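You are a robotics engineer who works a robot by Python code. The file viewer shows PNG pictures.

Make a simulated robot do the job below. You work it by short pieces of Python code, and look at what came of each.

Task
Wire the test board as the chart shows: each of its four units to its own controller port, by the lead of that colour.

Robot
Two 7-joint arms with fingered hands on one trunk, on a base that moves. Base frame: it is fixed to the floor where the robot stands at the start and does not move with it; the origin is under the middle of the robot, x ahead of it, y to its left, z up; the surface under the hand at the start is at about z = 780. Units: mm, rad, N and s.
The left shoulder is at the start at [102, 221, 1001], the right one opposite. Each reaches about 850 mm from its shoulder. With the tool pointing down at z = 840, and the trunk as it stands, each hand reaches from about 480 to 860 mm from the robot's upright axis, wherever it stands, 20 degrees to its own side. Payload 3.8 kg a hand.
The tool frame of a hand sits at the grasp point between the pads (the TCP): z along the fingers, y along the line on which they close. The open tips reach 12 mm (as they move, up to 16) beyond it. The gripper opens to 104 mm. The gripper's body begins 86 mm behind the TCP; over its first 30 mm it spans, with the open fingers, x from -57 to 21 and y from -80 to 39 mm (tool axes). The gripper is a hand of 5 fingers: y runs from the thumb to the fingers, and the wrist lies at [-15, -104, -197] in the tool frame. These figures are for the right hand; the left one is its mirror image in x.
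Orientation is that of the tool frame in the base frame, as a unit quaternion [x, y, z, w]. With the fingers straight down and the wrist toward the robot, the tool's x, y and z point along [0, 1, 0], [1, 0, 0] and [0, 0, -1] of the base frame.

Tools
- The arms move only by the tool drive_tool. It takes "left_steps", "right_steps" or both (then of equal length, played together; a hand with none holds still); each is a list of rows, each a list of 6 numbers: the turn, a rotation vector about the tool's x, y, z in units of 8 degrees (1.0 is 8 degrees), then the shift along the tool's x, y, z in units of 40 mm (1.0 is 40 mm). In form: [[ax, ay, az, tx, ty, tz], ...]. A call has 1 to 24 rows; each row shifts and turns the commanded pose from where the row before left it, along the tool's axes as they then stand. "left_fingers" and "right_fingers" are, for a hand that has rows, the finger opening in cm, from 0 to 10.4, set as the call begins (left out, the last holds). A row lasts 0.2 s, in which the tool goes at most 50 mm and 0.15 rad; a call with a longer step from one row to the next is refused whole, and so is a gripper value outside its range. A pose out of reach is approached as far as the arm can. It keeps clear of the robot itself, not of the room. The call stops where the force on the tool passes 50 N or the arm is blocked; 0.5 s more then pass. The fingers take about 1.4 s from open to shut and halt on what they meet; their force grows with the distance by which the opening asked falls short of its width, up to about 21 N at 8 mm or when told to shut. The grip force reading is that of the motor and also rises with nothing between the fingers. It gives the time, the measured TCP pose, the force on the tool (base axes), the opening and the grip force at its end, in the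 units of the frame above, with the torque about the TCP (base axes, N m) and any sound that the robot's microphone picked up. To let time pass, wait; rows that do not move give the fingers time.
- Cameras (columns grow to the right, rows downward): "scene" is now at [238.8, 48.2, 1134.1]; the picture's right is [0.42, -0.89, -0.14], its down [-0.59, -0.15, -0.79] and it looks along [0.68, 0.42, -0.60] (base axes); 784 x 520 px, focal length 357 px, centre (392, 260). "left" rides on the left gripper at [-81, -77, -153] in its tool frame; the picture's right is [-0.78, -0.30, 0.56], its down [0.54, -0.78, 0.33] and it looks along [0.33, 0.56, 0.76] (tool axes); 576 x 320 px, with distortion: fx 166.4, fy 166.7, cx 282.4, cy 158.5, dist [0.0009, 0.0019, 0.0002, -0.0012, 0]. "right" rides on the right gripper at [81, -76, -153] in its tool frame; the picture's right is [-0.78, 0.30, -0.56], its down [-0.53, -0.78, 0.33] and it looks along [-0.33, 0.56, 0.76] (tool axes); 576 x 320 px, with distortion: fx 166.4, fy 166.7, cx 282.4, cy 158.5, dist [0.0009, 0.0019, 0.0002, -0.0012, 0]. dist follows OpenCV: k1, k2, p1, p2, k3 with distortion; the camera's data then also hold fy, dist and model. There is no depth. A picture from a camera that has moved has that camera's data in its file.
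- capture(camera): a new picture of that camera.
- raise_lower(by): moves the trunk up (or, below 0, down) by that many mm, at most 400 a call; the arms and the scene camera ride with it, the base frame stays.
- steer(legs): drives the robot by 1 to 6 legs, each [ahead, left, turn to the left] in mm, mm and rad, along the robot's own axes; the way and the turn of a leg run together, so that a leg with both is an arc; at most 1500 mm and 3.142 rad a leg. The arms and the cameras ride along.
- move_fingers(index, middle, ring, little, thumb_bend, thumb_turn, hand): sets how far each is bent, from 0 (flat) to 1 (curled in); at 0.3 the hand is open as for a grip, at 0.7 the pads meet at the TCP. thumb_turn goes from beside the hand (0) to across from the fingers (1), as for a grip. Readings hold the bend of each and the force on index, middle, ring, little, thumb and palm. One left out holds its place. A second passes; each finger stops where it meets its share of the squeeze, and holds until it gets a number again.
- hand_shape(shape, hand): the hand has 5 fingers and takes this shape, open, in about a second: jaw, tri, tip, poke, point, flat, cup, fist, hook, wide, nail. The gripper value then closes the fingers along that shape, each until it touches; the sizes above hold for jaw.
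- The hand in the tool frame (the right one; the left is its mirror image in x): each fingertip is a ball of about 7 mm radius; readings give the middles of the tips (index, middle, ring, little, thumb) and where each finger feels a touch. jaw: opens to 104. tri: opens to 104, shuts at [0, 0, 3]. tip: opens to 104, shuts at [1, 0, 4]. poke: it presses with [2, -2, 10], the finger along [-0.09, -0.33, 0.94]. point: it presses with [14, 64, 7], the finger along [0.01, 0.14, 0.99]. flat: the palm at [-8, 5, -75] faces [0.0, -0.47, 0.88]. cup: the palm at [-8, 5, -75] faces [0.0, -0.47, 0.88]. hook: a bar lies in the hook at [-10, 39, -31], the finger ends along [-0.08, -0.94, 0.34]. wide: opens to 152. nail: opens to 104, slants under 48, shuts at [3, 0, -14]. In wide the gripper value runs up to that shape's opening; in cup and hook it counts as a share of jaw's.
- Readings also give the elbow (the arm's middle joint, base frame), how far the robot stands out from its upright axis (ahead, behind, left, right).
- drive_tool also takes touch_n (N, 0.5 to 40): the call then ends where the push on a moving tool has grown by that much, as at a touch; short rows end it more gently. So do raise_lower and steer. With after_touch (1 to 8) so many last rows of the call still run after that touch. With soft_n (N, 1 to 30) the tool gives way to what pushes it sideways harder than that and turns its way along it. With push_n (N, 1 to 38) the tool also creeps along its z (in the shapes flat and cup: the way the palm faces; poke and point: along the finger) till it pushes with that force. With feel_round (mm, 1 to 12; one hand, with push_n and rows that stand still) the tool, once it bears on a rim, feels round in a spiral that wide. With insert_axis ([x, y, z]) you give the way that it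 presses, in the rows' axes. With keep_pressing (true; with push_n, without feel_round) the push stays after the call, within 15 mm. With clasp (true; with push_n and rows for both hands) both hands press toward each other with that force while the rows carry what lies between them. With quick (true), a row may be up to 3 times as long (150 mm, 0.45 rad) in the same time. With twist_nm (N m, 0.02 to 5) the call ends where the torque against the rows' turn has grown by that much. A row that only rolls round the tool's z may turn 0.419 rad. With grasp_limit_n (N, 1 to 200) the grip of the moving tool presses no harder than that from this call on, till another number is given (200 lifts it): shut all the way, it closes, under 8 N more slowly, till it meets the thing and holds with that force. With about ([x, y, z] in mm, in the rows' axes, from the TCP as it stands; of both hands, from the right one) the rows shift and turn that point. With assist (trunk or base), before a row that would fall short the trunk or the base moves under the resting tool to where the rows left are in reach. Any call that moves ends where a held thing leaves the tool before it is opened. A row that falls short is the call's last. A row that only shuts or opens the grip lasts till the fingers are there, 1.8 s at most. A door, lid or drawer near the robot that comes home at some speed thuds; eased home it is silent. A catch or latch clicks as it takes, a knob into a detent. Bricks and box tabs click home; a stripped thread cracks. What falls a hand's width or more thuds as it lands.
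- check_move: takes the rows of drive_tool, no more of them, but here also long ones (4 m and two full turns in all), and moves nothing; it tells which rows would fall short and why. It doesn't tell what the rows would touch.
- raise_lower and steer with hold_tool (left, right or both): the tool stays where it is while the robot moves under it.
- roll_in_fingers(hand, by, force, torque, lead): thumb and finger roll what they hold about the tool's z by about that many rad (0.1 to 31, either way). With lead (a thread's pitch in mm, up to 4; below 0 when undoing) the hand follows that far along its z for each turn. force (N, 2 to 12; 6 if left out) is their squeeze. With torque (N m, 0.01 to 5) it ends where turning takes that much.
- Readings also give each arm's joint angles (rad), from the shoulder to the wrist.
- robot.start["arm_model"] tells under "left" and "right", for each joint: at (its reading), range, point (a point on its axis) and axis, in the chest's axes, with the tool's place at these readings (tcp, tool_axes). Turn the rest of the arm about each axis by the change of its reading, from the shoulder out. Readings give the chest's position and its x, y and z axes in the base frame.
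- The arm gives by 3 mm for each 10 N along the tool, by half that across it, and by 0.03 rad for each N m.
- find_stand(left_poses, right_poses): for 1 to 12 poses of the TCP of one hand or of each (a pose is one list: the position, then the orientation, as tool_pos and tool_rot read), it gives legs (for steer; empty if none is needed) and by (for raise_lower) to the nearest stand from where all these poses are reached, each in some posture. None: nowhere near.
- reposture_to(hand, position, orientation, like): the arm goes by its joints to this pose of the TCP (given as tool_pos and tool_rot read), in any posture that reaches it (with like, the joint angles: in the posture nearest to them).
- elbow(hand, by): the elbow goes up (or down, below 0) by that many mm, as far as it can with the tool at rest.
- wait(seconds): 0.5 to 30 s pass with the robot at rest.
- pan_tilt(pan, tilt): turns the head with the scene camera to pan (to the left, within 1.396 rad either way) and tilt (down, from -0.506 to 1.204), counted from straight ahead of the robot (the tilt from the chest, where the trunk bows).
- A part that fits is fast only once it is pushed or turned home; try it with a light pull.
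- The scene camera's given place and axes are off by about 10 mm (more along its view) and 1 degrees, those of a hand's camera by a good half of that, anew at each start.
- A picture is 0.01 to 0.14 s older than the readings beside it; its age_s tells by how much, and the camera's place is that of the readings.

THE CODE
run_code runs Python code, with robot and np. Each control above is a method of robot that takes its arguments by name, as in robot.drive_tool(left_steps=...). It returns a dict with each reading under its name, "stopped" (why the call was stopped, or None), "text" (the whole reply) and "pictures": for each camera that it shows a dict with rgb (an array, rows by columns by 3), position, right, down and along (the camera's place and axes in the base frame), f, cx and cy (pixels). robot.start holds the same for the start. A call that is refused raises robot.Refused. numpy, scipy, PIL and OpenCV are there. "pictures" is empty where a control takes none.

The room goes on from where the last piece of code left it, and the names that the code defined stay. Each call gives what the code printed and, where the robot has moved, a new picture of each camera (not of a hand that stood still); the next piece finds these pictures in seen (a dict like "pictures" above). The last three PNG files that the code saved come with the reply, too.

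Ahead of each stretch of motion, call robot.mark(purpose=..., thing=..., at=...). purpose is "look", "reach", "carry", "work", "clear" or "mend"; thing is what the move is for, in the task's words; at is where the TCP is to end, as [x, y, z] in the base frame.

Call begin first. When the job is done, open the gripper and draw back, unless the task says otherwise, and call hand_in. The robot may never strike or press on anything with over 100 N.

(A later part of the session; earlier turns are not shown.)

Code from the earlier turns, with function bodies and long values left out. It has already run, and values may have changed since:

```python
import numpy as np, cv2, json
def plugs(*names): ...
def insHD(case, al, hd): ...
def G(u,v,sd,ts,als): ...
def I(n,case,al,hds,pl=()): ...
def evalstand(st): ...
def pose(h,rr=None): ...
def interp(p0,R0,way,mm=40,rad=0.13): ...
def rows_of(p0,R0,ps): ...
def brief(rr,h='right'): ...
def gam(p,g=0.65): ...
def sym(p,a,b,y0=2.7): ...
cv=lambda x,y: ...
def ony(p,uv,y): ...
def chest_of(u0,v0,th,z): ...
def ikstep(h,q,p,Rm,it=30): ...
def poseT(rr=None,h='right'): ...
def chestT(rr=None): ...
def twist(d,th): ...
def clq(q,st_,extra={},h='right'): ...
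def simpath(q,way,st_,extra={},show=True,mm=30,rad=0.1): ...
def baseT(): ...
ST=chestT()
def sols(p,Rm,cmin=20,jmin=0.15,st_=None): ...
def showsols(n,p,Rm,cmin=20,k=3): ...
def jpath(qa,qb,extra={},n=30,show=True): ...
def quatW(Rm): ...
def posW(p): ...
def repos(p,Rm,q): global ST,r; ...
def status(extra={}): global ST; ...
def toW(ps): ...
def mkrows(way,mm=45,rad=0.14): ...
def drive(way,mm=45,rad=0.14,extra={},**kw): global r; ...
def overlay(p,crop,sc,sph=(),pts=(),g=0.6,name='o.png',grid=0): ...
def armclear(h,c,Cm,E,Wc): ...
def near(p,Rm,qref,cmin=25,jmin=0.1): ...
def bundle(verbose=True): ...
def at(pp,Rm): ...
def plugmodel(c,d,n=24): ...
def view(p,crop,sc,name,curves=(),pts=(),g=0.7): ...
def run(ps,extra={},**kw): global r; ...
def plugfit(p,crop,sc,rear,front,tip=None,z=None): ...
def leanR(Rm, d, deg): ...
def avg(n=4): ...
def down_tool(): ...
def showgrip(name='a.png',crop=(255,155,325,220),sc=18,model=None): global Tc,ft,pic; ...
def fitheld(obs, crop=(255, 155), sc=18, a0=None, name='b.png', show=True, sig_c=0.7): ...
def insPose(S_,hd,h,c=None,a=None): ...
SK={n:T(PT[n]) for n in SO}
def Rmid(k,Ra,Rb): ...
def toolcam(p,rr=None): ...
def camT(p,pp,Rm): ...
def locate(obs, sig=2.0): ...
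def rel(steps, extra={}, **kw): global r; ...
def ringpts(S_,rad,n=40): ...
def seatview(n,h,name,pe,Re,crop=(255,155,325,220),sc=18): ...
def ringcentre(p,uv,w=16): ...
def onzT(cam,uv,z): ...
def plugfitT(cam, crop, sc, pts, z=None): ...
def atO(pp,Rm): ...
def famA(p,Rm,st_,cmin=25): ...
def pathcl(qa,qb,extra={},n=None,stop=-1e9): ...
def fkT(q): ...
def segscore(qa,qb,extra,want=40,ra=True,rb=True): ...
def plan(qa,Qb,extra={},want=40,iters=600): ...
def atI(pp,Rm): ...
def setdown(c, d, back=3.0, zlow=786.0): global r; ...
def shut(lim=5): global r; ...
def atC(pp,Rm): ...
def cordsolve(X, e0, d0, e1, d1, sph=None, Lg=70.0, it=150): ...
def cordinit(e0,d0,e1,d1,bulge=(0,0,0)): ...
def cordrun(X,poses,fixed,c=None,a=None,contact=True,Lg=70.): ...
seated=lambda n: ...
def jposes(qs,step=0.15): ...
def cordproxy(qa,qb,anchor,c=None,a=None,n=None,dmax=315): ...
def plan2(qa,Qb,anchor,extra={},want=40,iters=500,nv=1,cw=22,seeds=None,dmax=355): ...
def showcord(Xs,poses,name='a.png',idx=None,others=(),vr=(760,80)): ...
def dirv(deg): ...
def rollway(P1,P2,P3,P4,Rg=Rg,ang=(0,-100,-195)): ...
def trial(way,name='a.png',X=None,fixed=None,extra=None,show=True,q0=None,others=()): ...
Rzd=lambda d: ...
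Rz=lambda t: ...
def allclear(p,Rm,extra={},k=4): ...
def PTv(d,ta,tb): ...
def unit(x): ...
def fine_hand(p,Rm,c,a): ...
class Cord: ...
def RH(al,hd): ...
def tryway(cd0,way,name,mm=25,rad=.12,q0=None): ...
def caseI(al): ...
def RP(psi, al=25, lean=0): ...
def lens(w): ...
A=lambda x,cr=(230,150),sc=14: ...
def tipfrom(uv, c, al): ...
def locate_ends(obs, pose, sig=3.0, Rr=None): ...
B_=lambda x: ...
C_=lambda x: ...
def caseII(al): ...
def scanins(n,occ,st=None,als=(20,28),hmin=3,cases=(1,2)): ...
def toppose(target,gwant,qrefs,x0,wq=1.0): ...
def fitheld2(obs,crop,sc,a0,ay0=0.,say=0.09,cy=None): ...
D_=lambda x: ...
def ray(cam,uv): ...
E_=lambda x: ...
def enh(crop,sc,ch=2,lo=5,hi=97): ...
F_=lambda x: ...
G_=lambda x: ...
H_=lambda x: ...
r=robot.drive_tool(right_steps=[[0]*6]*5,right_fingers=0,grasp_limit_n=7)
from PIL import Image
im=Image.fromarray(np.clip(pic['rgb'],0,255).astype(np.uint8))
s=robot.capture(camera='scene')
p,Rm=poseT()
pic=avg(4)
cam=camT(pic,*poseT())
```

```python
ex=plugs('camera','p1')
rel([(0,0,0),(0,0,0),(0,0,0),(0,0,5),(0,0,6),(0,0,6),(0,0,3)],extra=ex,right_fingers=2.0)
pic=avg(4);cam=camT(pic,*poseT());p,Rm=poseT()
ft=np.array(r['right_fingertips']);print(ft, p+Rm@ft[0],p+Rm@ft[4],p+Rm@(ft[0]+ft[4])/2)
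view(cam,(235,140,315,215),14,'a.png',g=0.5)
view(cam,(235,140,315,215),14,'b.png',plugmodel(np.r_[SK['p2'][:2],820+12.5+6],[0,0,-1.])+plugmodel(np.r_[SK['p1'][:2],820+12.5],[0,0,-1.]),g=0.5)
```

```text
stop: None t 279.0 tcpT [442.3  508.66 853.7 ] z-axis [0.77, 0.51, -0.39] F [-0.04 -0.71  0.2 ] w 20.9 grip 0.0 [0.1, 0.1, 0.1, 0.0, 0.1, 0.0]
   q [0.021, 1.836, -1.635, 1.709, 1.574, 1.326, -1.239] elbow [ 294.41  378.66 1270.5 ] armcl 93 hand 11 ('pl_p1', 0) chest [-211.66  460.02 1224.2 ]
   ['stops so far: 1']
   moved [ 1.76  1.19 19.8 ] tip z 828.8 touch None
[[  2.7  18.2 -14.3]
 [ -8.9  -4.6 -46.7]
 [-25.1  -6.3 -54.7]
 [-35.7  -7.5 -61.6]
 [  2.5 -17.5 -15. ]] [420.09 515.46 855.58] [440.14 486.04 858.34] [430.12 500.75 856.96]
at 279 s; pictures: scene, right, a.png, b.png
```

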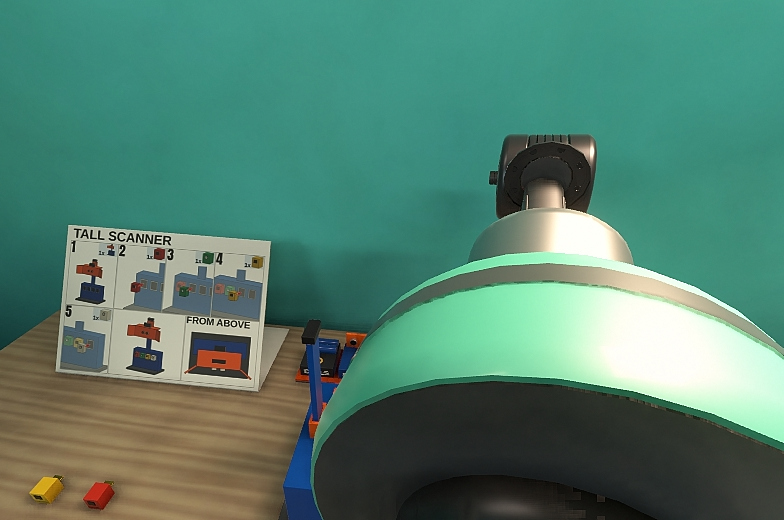

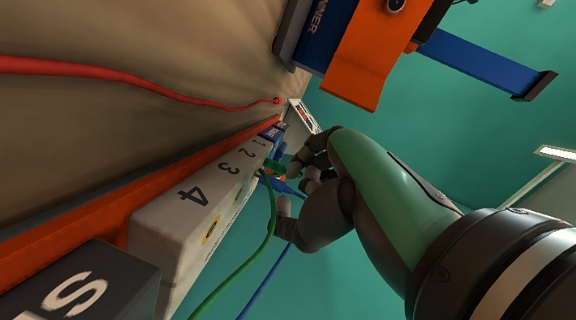

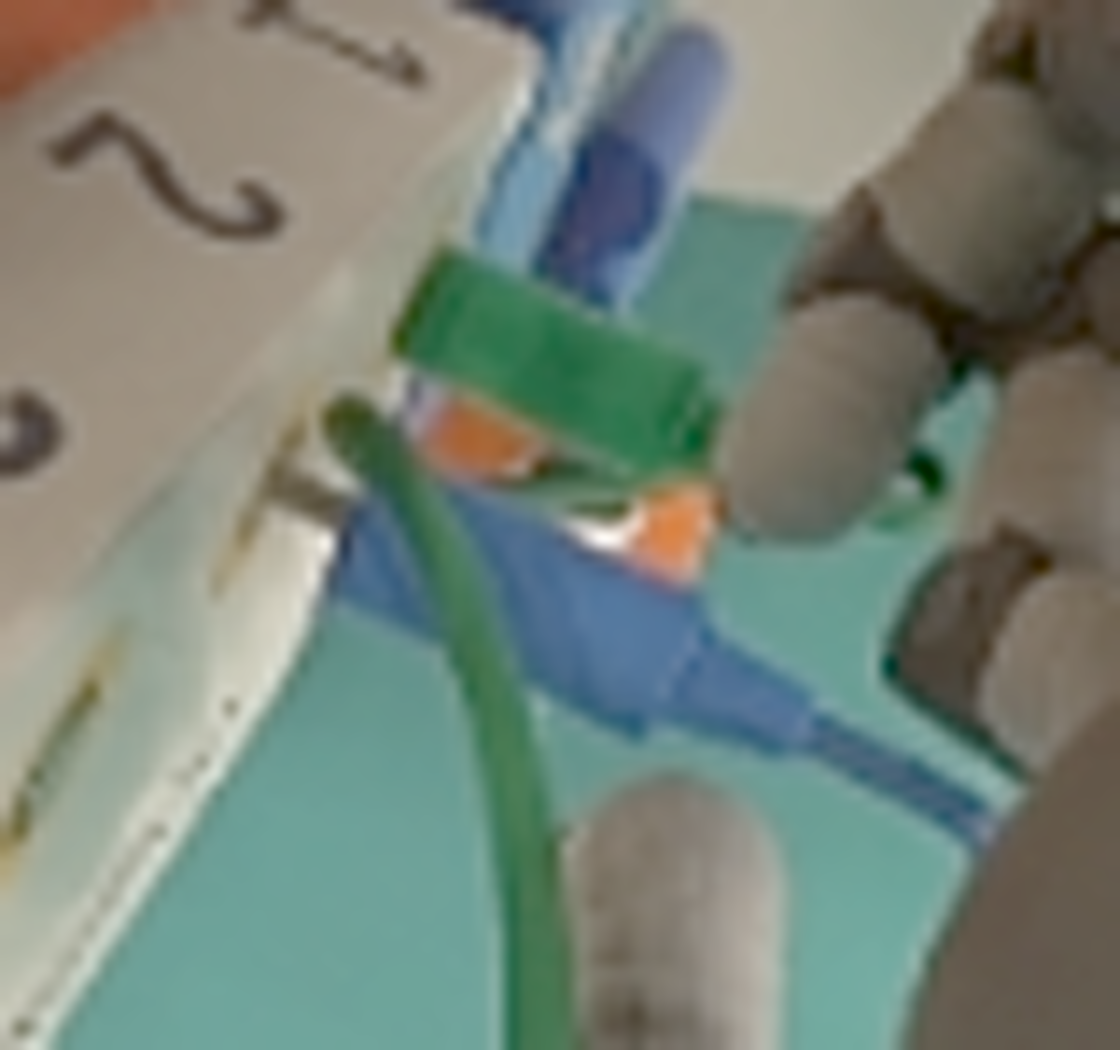

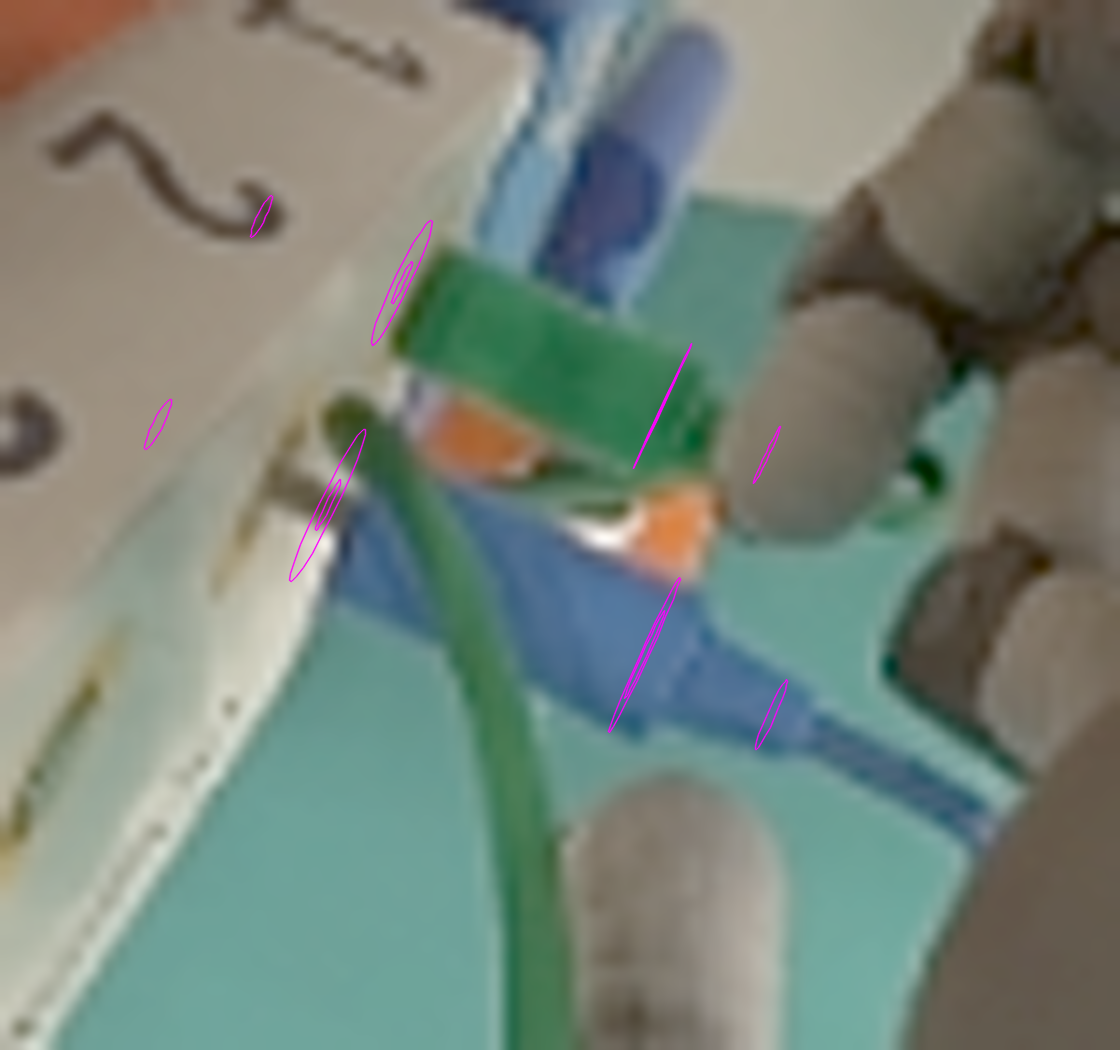

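```python
rel([(-0.9,-1.3,1.5),(0,0,0),(0,0,0),(0,0,0),(0,0,0)],extra=ex,right_fingers=0,grasp_limit_n=7)
pic=avg(4);cam=camT(pic,*poseT());p,Rm=poseT()
ft=np.array(r['right_fingertips']);print(ft, p+Rm@ft[0],p+Rm@ft[4],p+Rm@(ft[0]+ft[4])/2)
view(cam,(235,140,315,215),14,'a.png',g=0.5)
```

```text
stop: None t 280.5 tcpT [440.64 506.94 854.8 ] z-axis [0.77, 0.51, -0.39] F [-0.23 -0.67  1.  ] w 4.2 grip 6.0 [5.2, 0.0, 0.1, 0.0, 4.7, 0.0]
   q [0.019, 1.84, -1.639, 1.714, 1.574, 1.33, -1.241] elbow [ 294.39  379.07 1271.9 ] armcl 92 hand 13 ('pl_p1', 0) chest [-211.64  460.12 1224.2 ]
   ['stops so far: 1']
   moved [-1.66 -1.72  1.1 ] tip z 829.9 touch [[8.3, 2.5, -9.0], None, None, None, [6.8, -7.3, -9.8]]
[[  4.    6.4 -13.9]
 [ -8.   -4.  -49.5]
 [-24.5  -6.9 -57.5]
 [-36.2  -8.1 -64.9]
 [  3.  -11.8 -15.2]] [425.16 503.96 856.1 ] [434.93 488.73 858.67] [430.05 496.34 857.38]
at 280 s; pictures: scene, right, a.png
```

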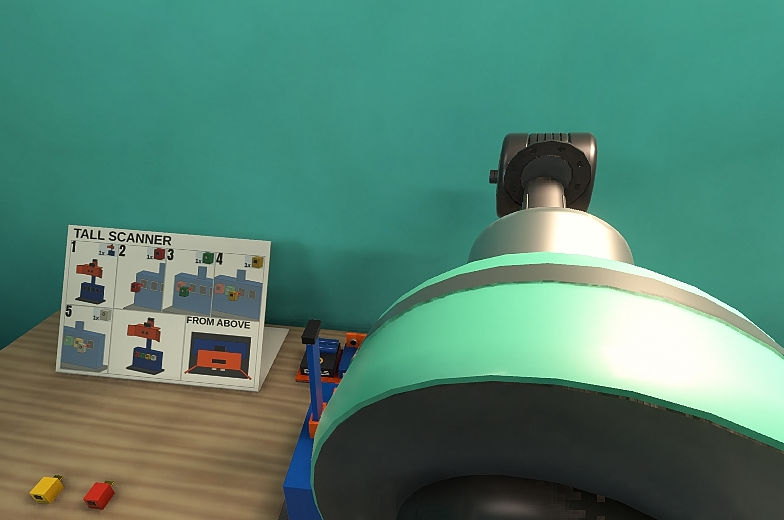

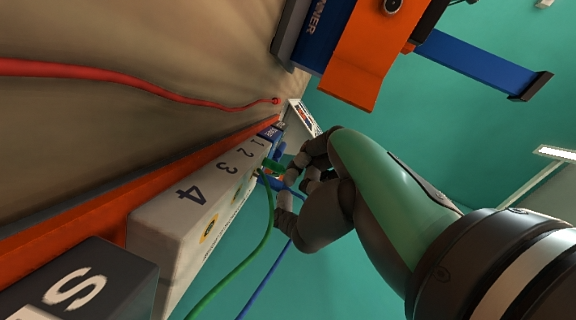

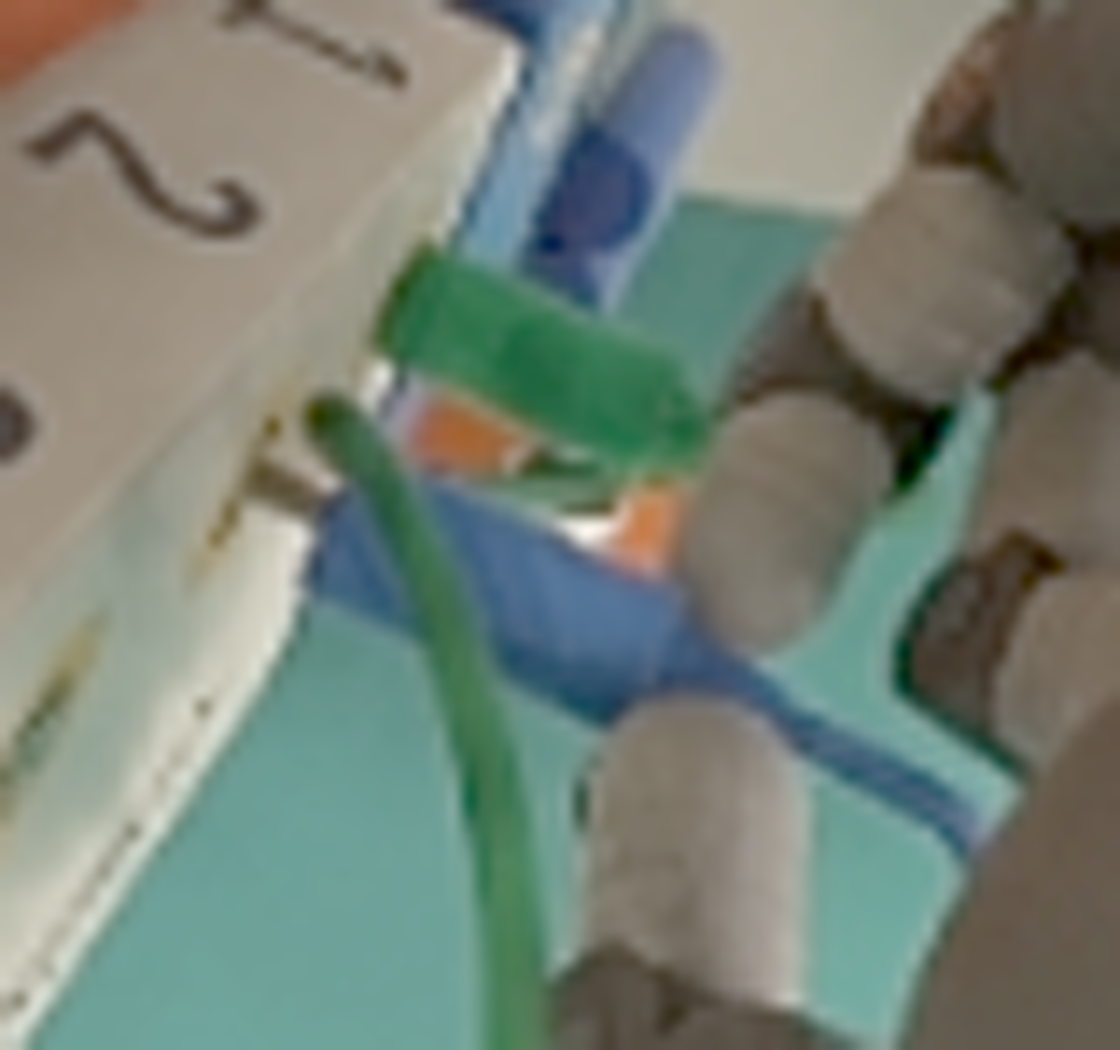

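```python
p,Rm=poseT()
robot.mark(purpose='work',thing='blue lead plug into port 2',at=posW(p+[0,0,-7]))
rel([(0,0,0)]*2+[(0,0,-2)]*4,extra=ex,right_fingers=0,grasp_limit_n=18,touch_n=20)
pic=avg(4);cam=camT(pic,*poseT());p,Rm=poseT()
ft=np.array(r['right_fingertips']);print(ft, p+Rm@(ft[0]+ft[4])/2)
view(cam,(235,140,315,215),14,'a.png',g=0.5)
```

```text
stop: None t 282.2 tcpT [441.3  508.24 850.9 ] z-axis [0.77, 0.51, -0.38] F [0.34 2.79 8.4 ] w 0.6 grip 18.2 [20.4, 0.0, 0.0, 0.0, 15.5, 0.0]
   q [0.019, 1.817, -1.637, 1.689, 1.574, 1.332, -1.237] elbow [ 295.42  377.04 1266.3 ] armcl 89 hand 12 ('pl_p1', 0) chest [-212.95  459.15 1223.4 ]
   ['stops so far: 1']
   moved [ 0.66  1.3  -3.9 ] tip z 825.9 touch [[6.5, 2.6, -12.0], None, None, None, [3.2, -5.1, -14.0]]
[[  4.1   5.9 -13.2]
 [ -8.2  -3.3 -59.4]
 [-24.6  -5.3 -64.7]
 [-36.9  -6.8 -71.3]
 [  1.1  -9.3 -15.9]] [430.36 498.7  854.18]
at 282 s; pictures: scene, right, a.png
```

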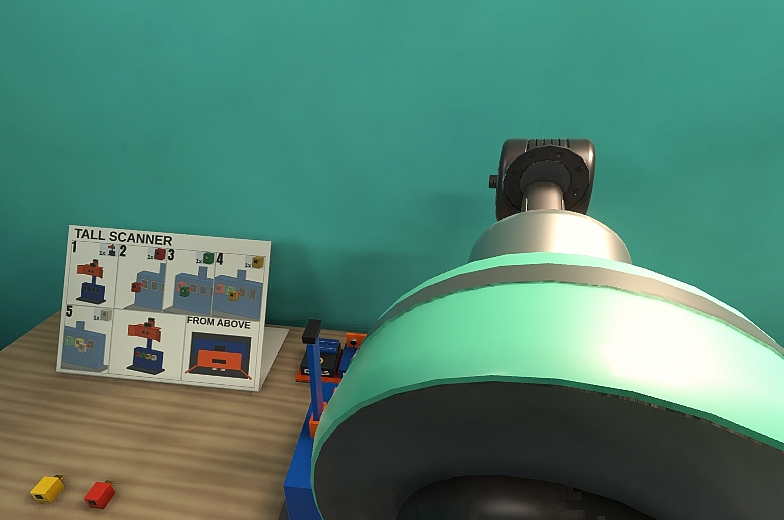

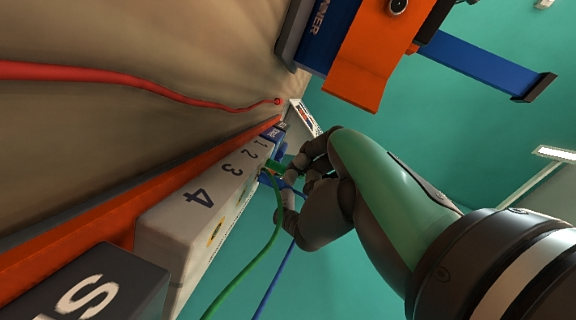

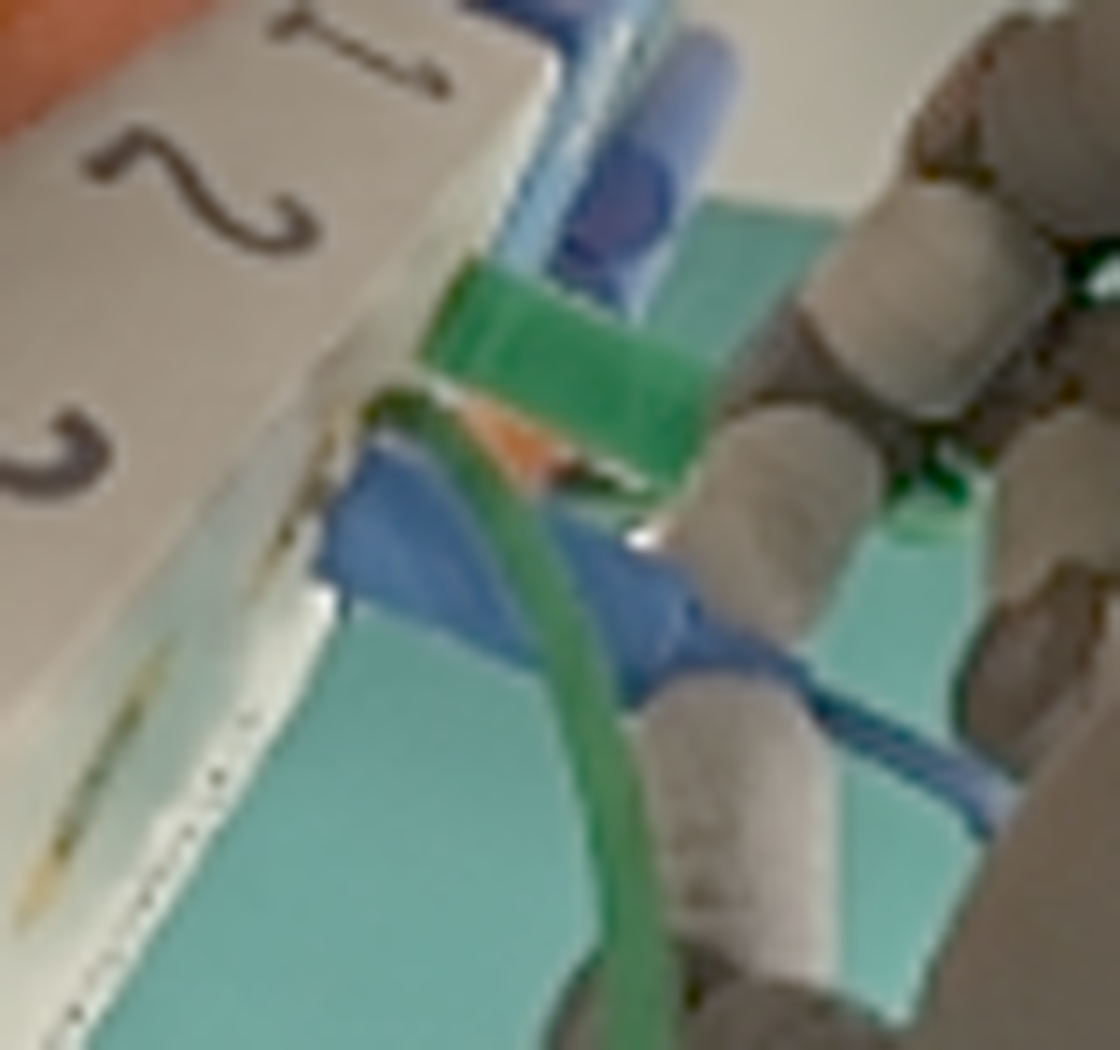

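```python
rel([(0.1,0.8,-1.5)]*2+[(0,0,-1.5)]*4,extra=ex,touch_n=14)
pic=avg(4);cam=camT(pic,*poseT());p,Rm=poseT()
ft=np.array(r['right_fingertips']);print(ft, p+Rm@(ft[0]+ft[4])/2)
view(cam,(235,140,315,215),14,'a.png',g=0.5)
```

```text
stop: stopped in row 6 (right hand): the force on the tool changed by as much as was asked; the commanded pose now lies on the row's line, as far along as the tool got t 284.2 tcpT [441.9  508.73 848.4 ] z-axis [0.77, 0.52, -0.38] F [0.75 1.79 6.3 ] w 0.9 grip 17.9 [19.6, 0.0, 0.0, 0.1, 16.2, 0.1]
   q [0.021, 1.81, -1.635, 1.681, 1.574, 1.333, -1.234] elbow [ 294.76  379.41 1263.6 ] armcl 87 hand 11 ('pl_p1', 0) chest [-212.95  459.15 1223.3 ]
   ['heard: snap', 'stops so far: 1', "stopped in row 6 (right hand): the force on the tool changed by as much as was asked; the commanded pose now lies on the row's line, as far along as the tool got"]
   moved [ 0.61  0.49 -2.5 ] tip z 823.4 touch [[7.3, 1.3, -12.8], None, None, None, [2.7, -5.2, -14.7]]
[[  4.7   6.2 -13.6]
 [ -8.2  -3.3 -59.4]
 [-24.6  -5.3 -64.7]
 [-36.9  -6.8 -71.3]
 [  1.6 -10.1 -16.1]] [430.75 498.66 851.28]
at 284 s; pictures: scene, a.png
```

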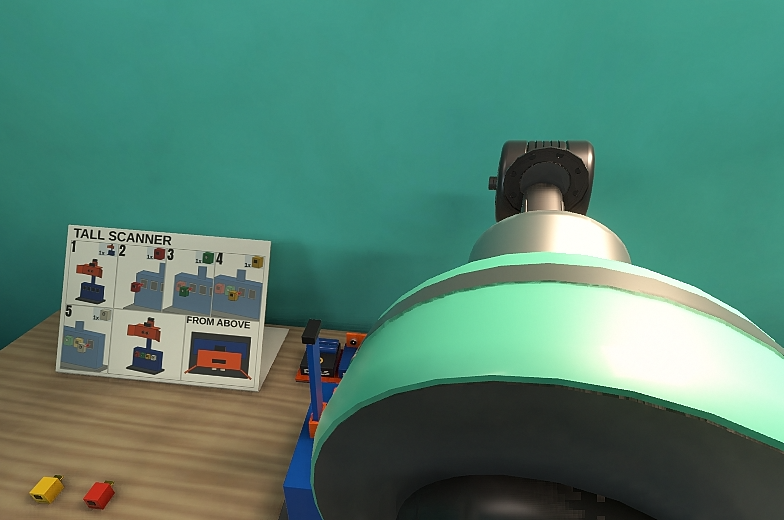

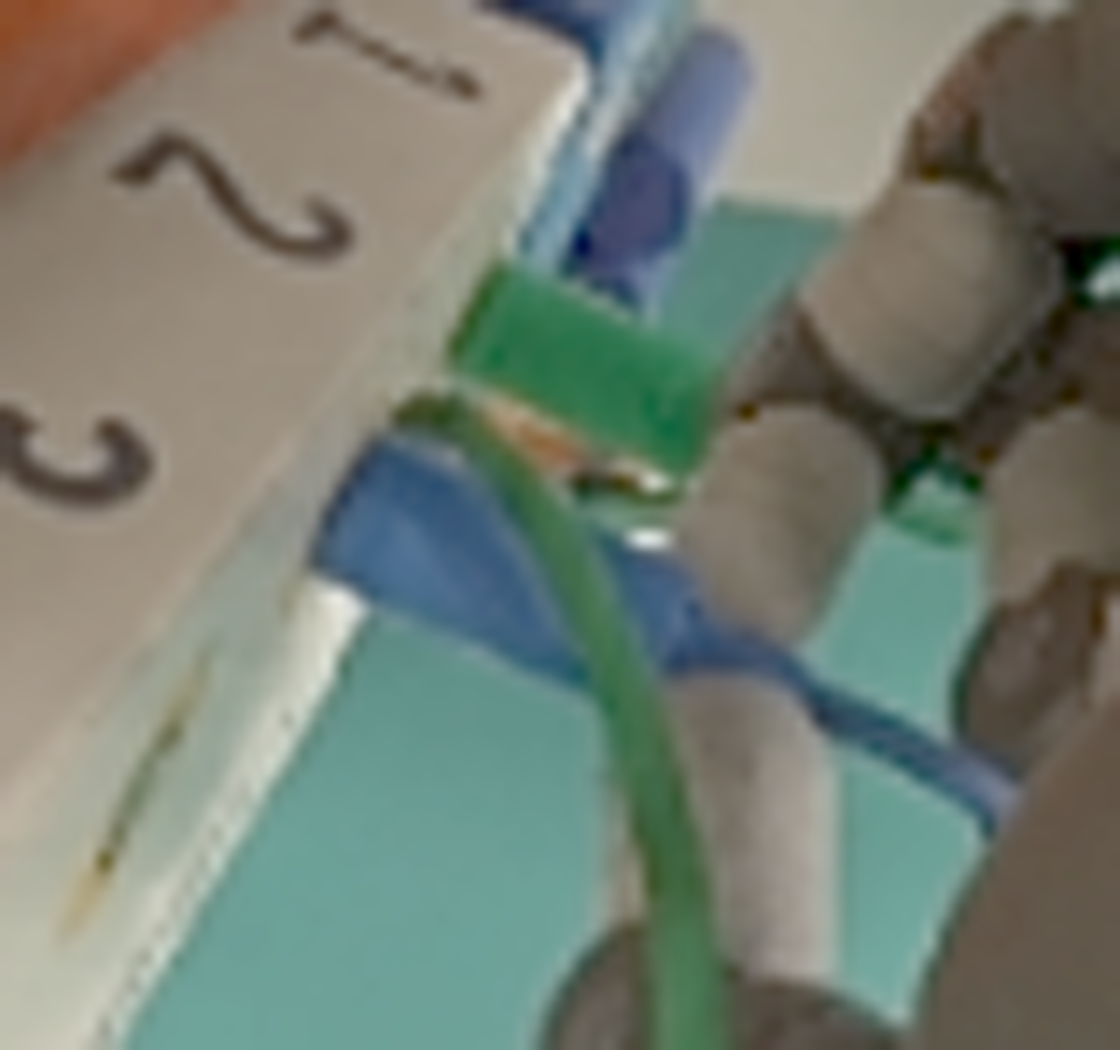

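```python
rel([(0,0.3,2)]*3,extra=ex)
pic=avg(4);cam=camT(pic,*poseT());p,Rm=poseT()
view(cam,(235,140,315,215),14,'a.png',g=0.5)
```

```text
stop: None t 285.2 tcpT [442.1  508.18 850.2 ] z-axis [0.77, 0.51, -0.38] F [0.55 0.71 0.3 ] w 0.3 grip 8.2 [15.2, 0.0, 0.1, 0.1, 12.9, 0.0]
   q [0.021, 1.82, -1.637, 1.695, 1.574, 1.333, -1.241] elbow [ 293.79  377.56 1263.5 ] armcl 90 hand 12 ('pl_p1', 0) chest [-211.35  460.06 1224.6 ]
   ['stops so far: 1']
   moved [ 0.2  -0.55  1.8 ] tip z 825.2 touch [[6.0, 1.7, -12.2], None, None, None, [2.9, -5.2, -15.2]]
at 285 s; pictures: scene, a.png
```

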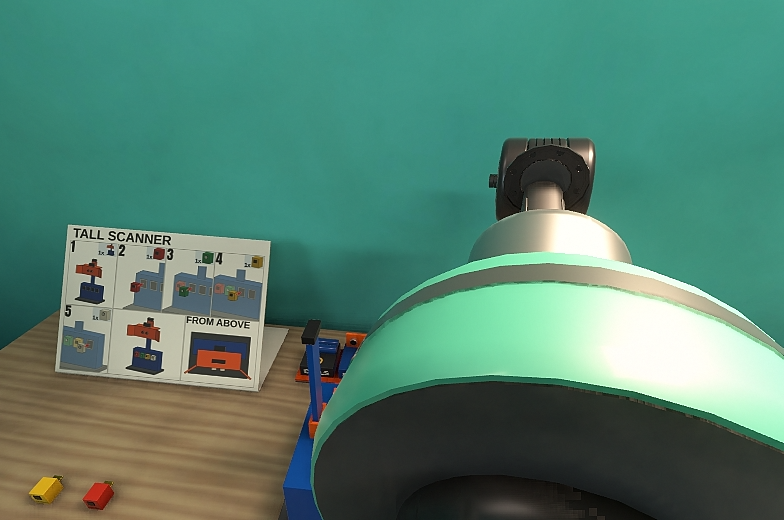

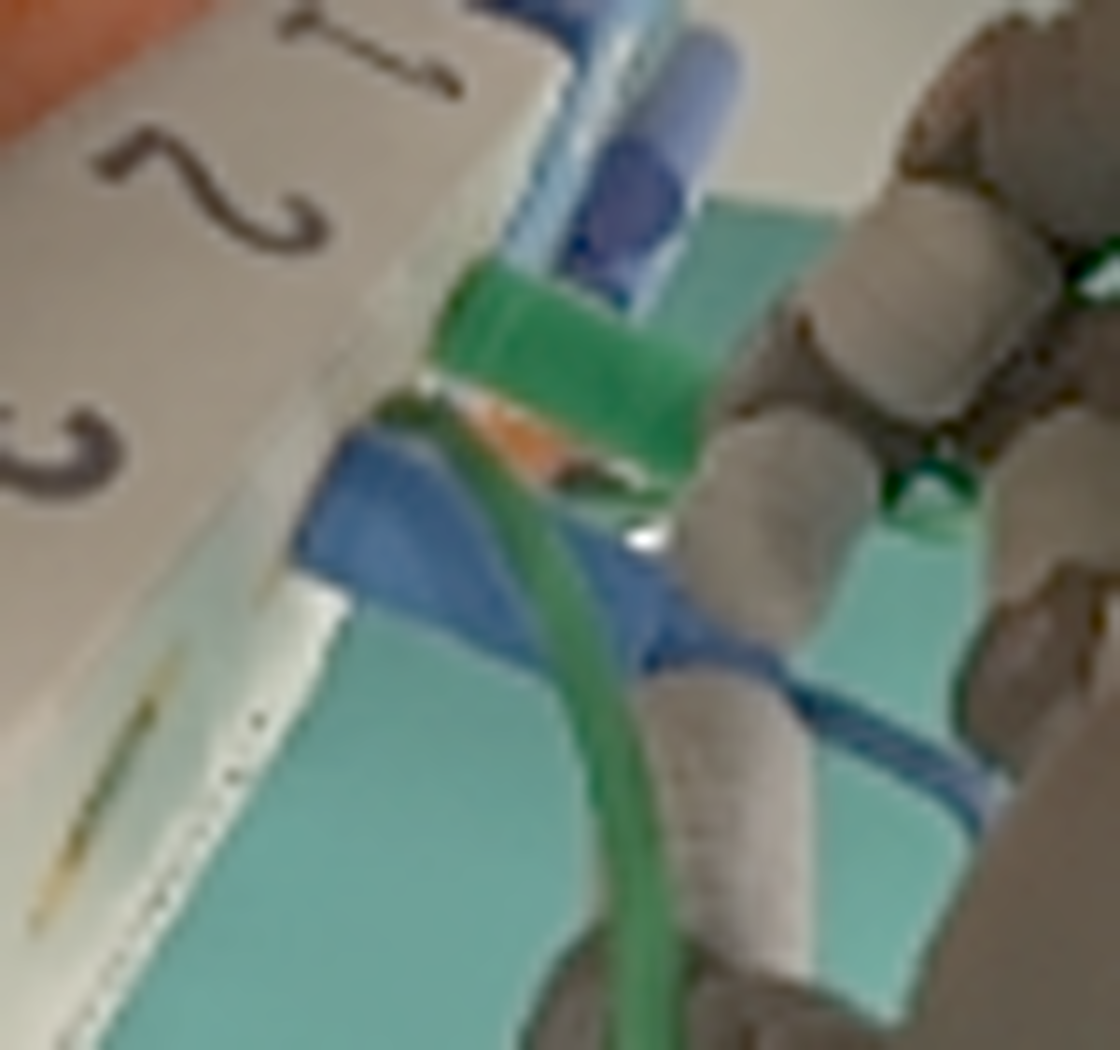

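```python
rel([(0,0,1.5)]*2,extra=ex)
pic=avg(4);cam=camT(pic,*poseT());p,Rm=poseT()
view(cam,(235,140,315,215),14,'a.png',g=0.5)
view(cam,(0,0,576,320),2,'b.png',g=0.6)
```

```text
stop: None t 286.5 tcpT [440.7  509.88 854.8 ] z-axis [0.77, 0.51, -0.38] F [ 0.81 -0.56  0.4 ] w 0.0 grip 8.4 [5.9, 0.0, 0.0, 0.0, 5.3, 0.1]
   q [0.019, 1.836, -1.637, 1.71, 1.574, 1.335, -1.241] elbow [ 292.42  379.97 1270.4 ] armcl 93 hand 12 ('pl_p1', 0) chest [-211.15  460.02 1224.7 ]
   ['stops so far: 1']
   moved [-1.4  1.7  4.6] tip z 829.8 touch [[6.6, 0.7, -13.0], None, None, None, [5.3, -5.3, -14.6]]
at 287 s; pictures: scene, right, a.png, b.png
```

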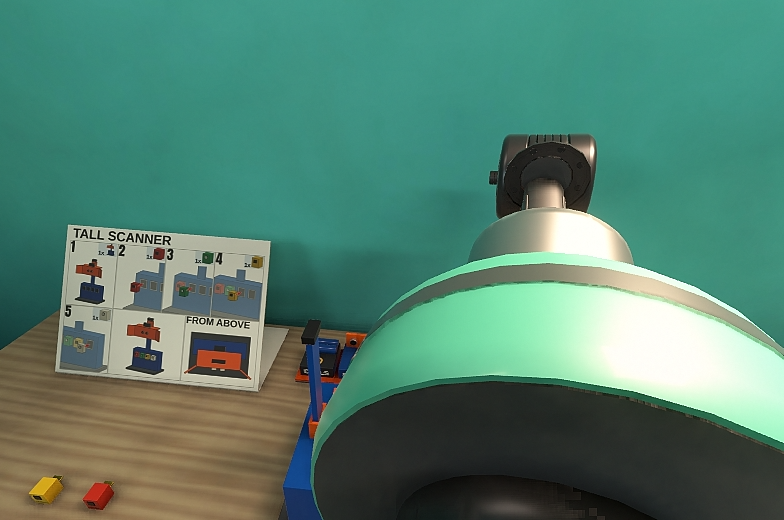

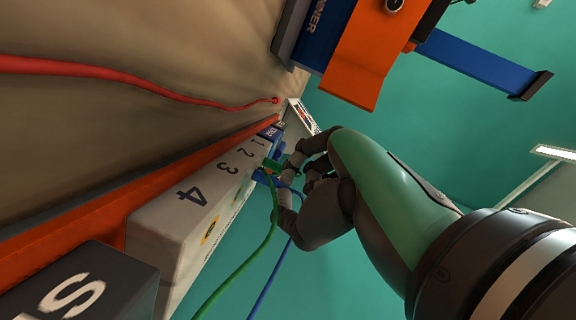

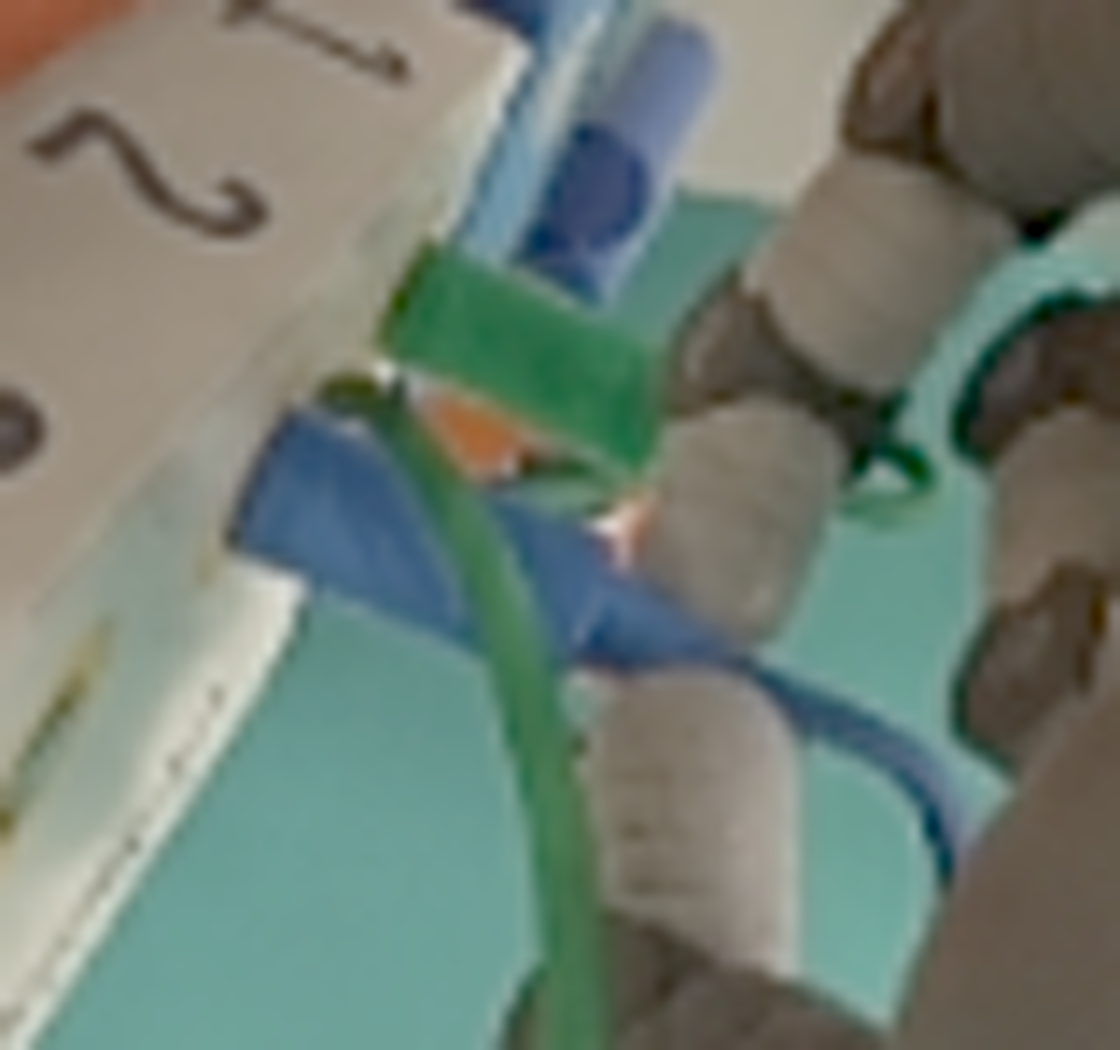

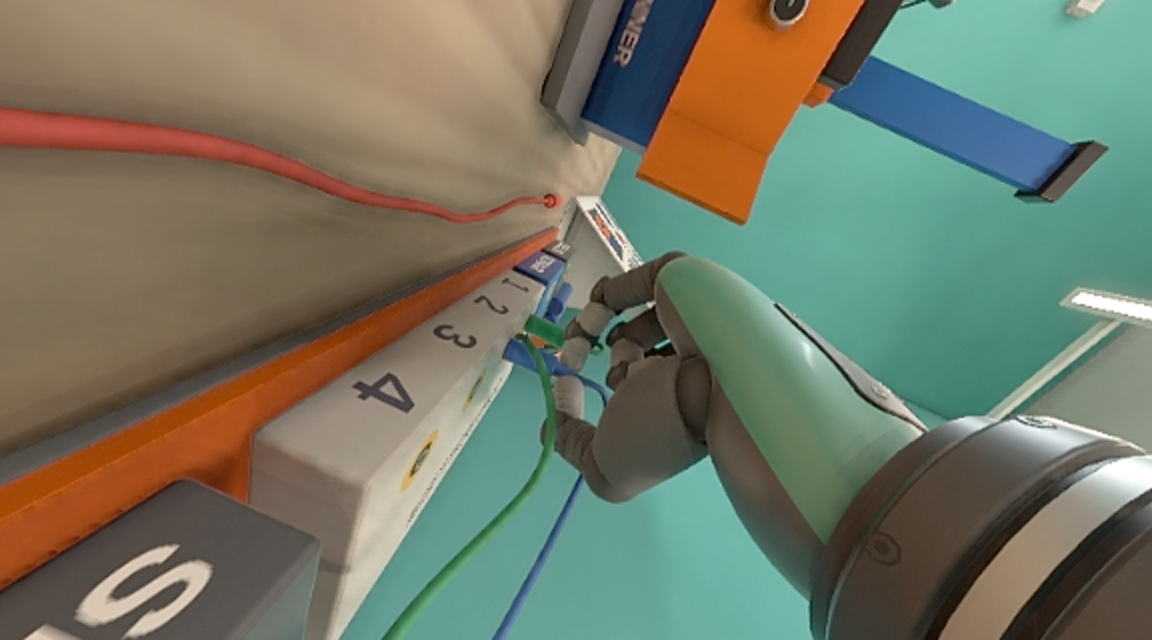

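```python
ex=plugs('camera','p1','p2')
p,Rm=poseT();pic_a=cam
way=[(p,Rm),(p+[-10,-7,5],Rm),(p+[-24,-17,14],Rm),(p+[-36,-28,32],Rm),(p+[-42,-40,62],Rm),(p+[-44,-52,95],Rm)]
q=np.array(r['right_joint angles']);_=simpath(q,way[1:],ST,ex)
robot.mark(purpose='clear',thing='blue lead plug in port 2',at=posW(way[-1][0]))
run([way[0]]+way,extra=ex,right_fingers=2.2,grasp_limit_n=200,touch_n=4)
pic=avg(4);cam=camT(pic,*poseT());view(cam,(0,0,576,320),2,'a.png',g=0.6)
view(cam,(180,130,330,280),7,'b.png',g=0.6)
```

```text
-> [430.7  502.88 859.8 ] q [0.01, 1.85, -1.66, 1.75, 1.58, 1.36, -1.27] elbow [ 294.    380.43 1275.23] arm 87 (end 87) hand 11 ('pl_p2', 9) err 0.0
   -> [416.7  492.88 868.8 ] q [-0.0, 1.88, -1.69, 1.81, 1.57, 1.4, -1.3] elbow [ 292.45  381.25 1283.7 ] arm 78 (end 78) hand 26 ('wingB', 1) err 0.0
   -> [404.7  481.88 886.8 ] q [-0.02, 1.94, -1.72, 1.88, 1.56, 1.45, -1.31] elbow [ 289.05  383.54 1299.34] arm 70 (end 70) hand 29 ('wingB', 1) err 0.0
   -> [398.7  469.88 916.8 ] q [-0.04, 2.03, -1.75, 1.95, 1.54, 1.5, -1.29] elbow [ 281.97  388.57 1324.21] arm 61 (end 61) hand 34 ('wingB', 1) err 0.0
   -> [396.7  457.88 949.8 ] q [-0.06, 2.12, -1.79, 2.0, 1.5, 1.55, -1.25] elbow [ 272.34  395.45 1349.59] arm 55 (end 55) hand 55 ('chart', 20) err 0.0
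stop: stopped in row 1 (right hand): the force on the tool changed by as much as was asked; the commanded pose now lies on the row's line, as far along as the tool got t 287.1 tcpT [440.63 509.49 855.7 ] z-axis [0.77, 0.52, -0.38] F [0.35 0.75 0.  ] w 14.2 grip 0.1 [0.1, 0.1, 0.0, 0.0, 0.0, 0.1]
   q [0.019, 1.84, -1.637, 1.714, 1.574, 1.335, -1.243] elbow [ 292.58  382.89 1268.2 ] armcl 93 hand 1 ('pl_p2', 9) chest [-211.89  458.84 1225.8 ]
   ['stops so far: 1', "stopped in row 1 (right hand): the force on the tool changed by as much as was asked; the commanded pose now lies on the row's line, as far along as the tool got"]
   pinch [428.96 500.47 859.36] err [ 43.92  51.61 -94.1 ] rot 0.004
at 287 s; pictures: scene, right, a.png, b.png
```

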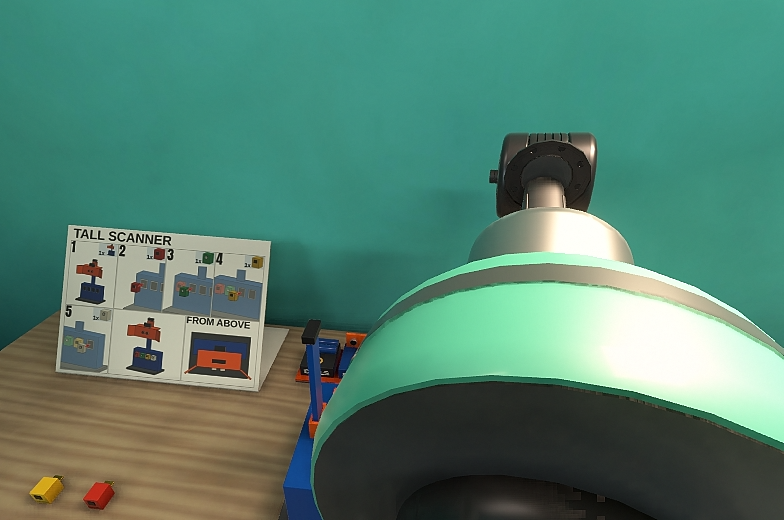

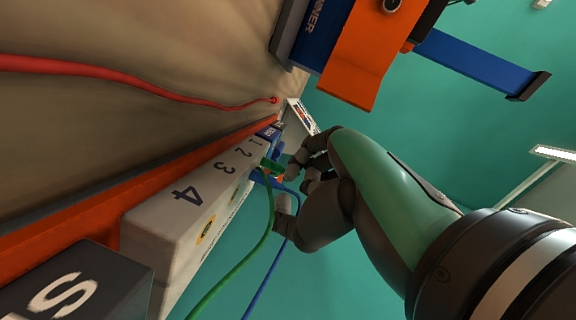

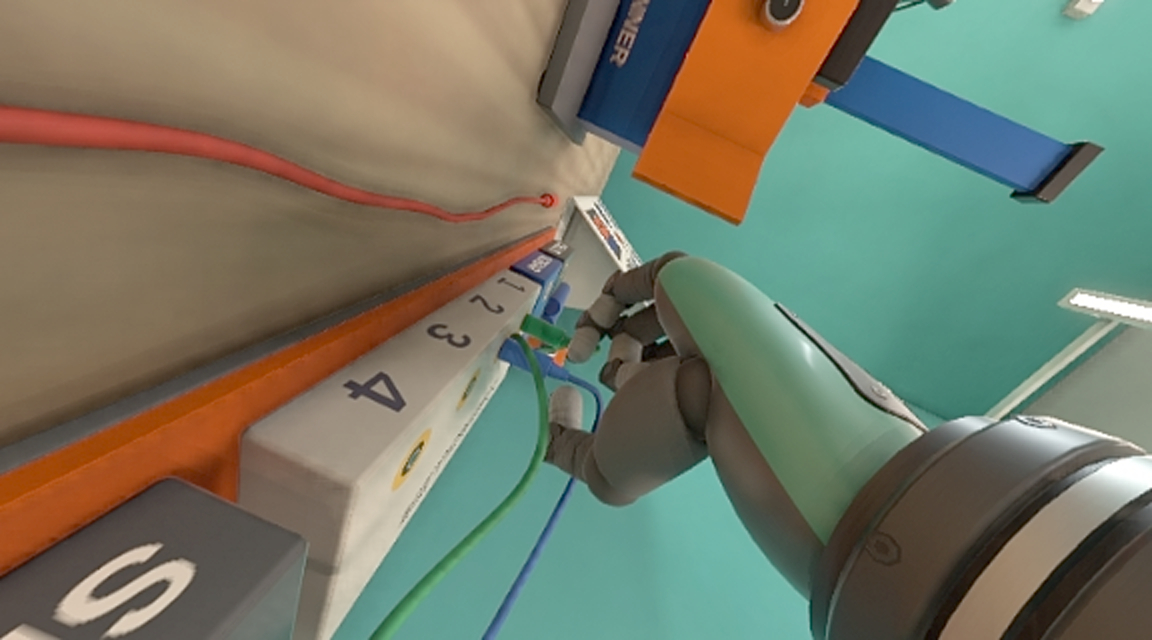

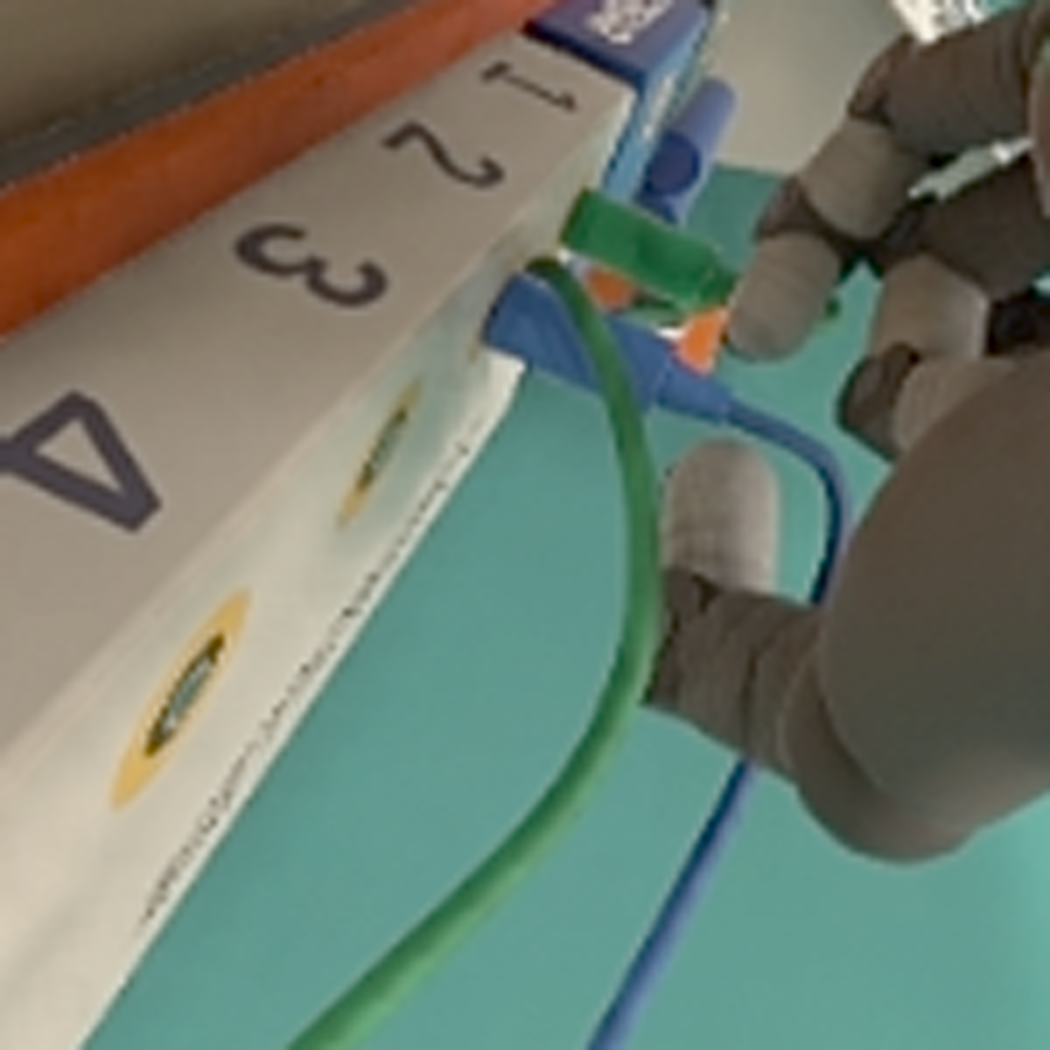

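```python
run(way[1:],extra=ex,touch_n=5)
pic=avg(4);cam=camT(pic,*poseT());view(cam,(0,0,576,320),2,'a.png',g=0.6)
view(cam,(130,130,330,320),5,'b.png',g=0.6)
```

```text
stop: None t 293.2 tcpT [394.57 458.03 948.2 ] z-axis [0.77, 0.51, -0.39] F [0.84 0.14 0.6 ] w 23.1 grip 0.0 [0.0, 0.0, 0.0, 0.0, 0.1, 0.0]
   q [-0.052, 2.114, -1.792, 1.998, 1.503, 1.541, -1.255] elbow [ 272.08  394.31 1346.9 ] armcl 54 hand 54 ('chart', 20) chest [-211.87  458.94 1225.8 ]
   ['stops so far: 1']
   pinch [382.87 449.06 951.9 ] err [-2.13  0.14 -1.6 ] rot 0.005
at 293 s; pictures: scene, right, a.png, b.png
```

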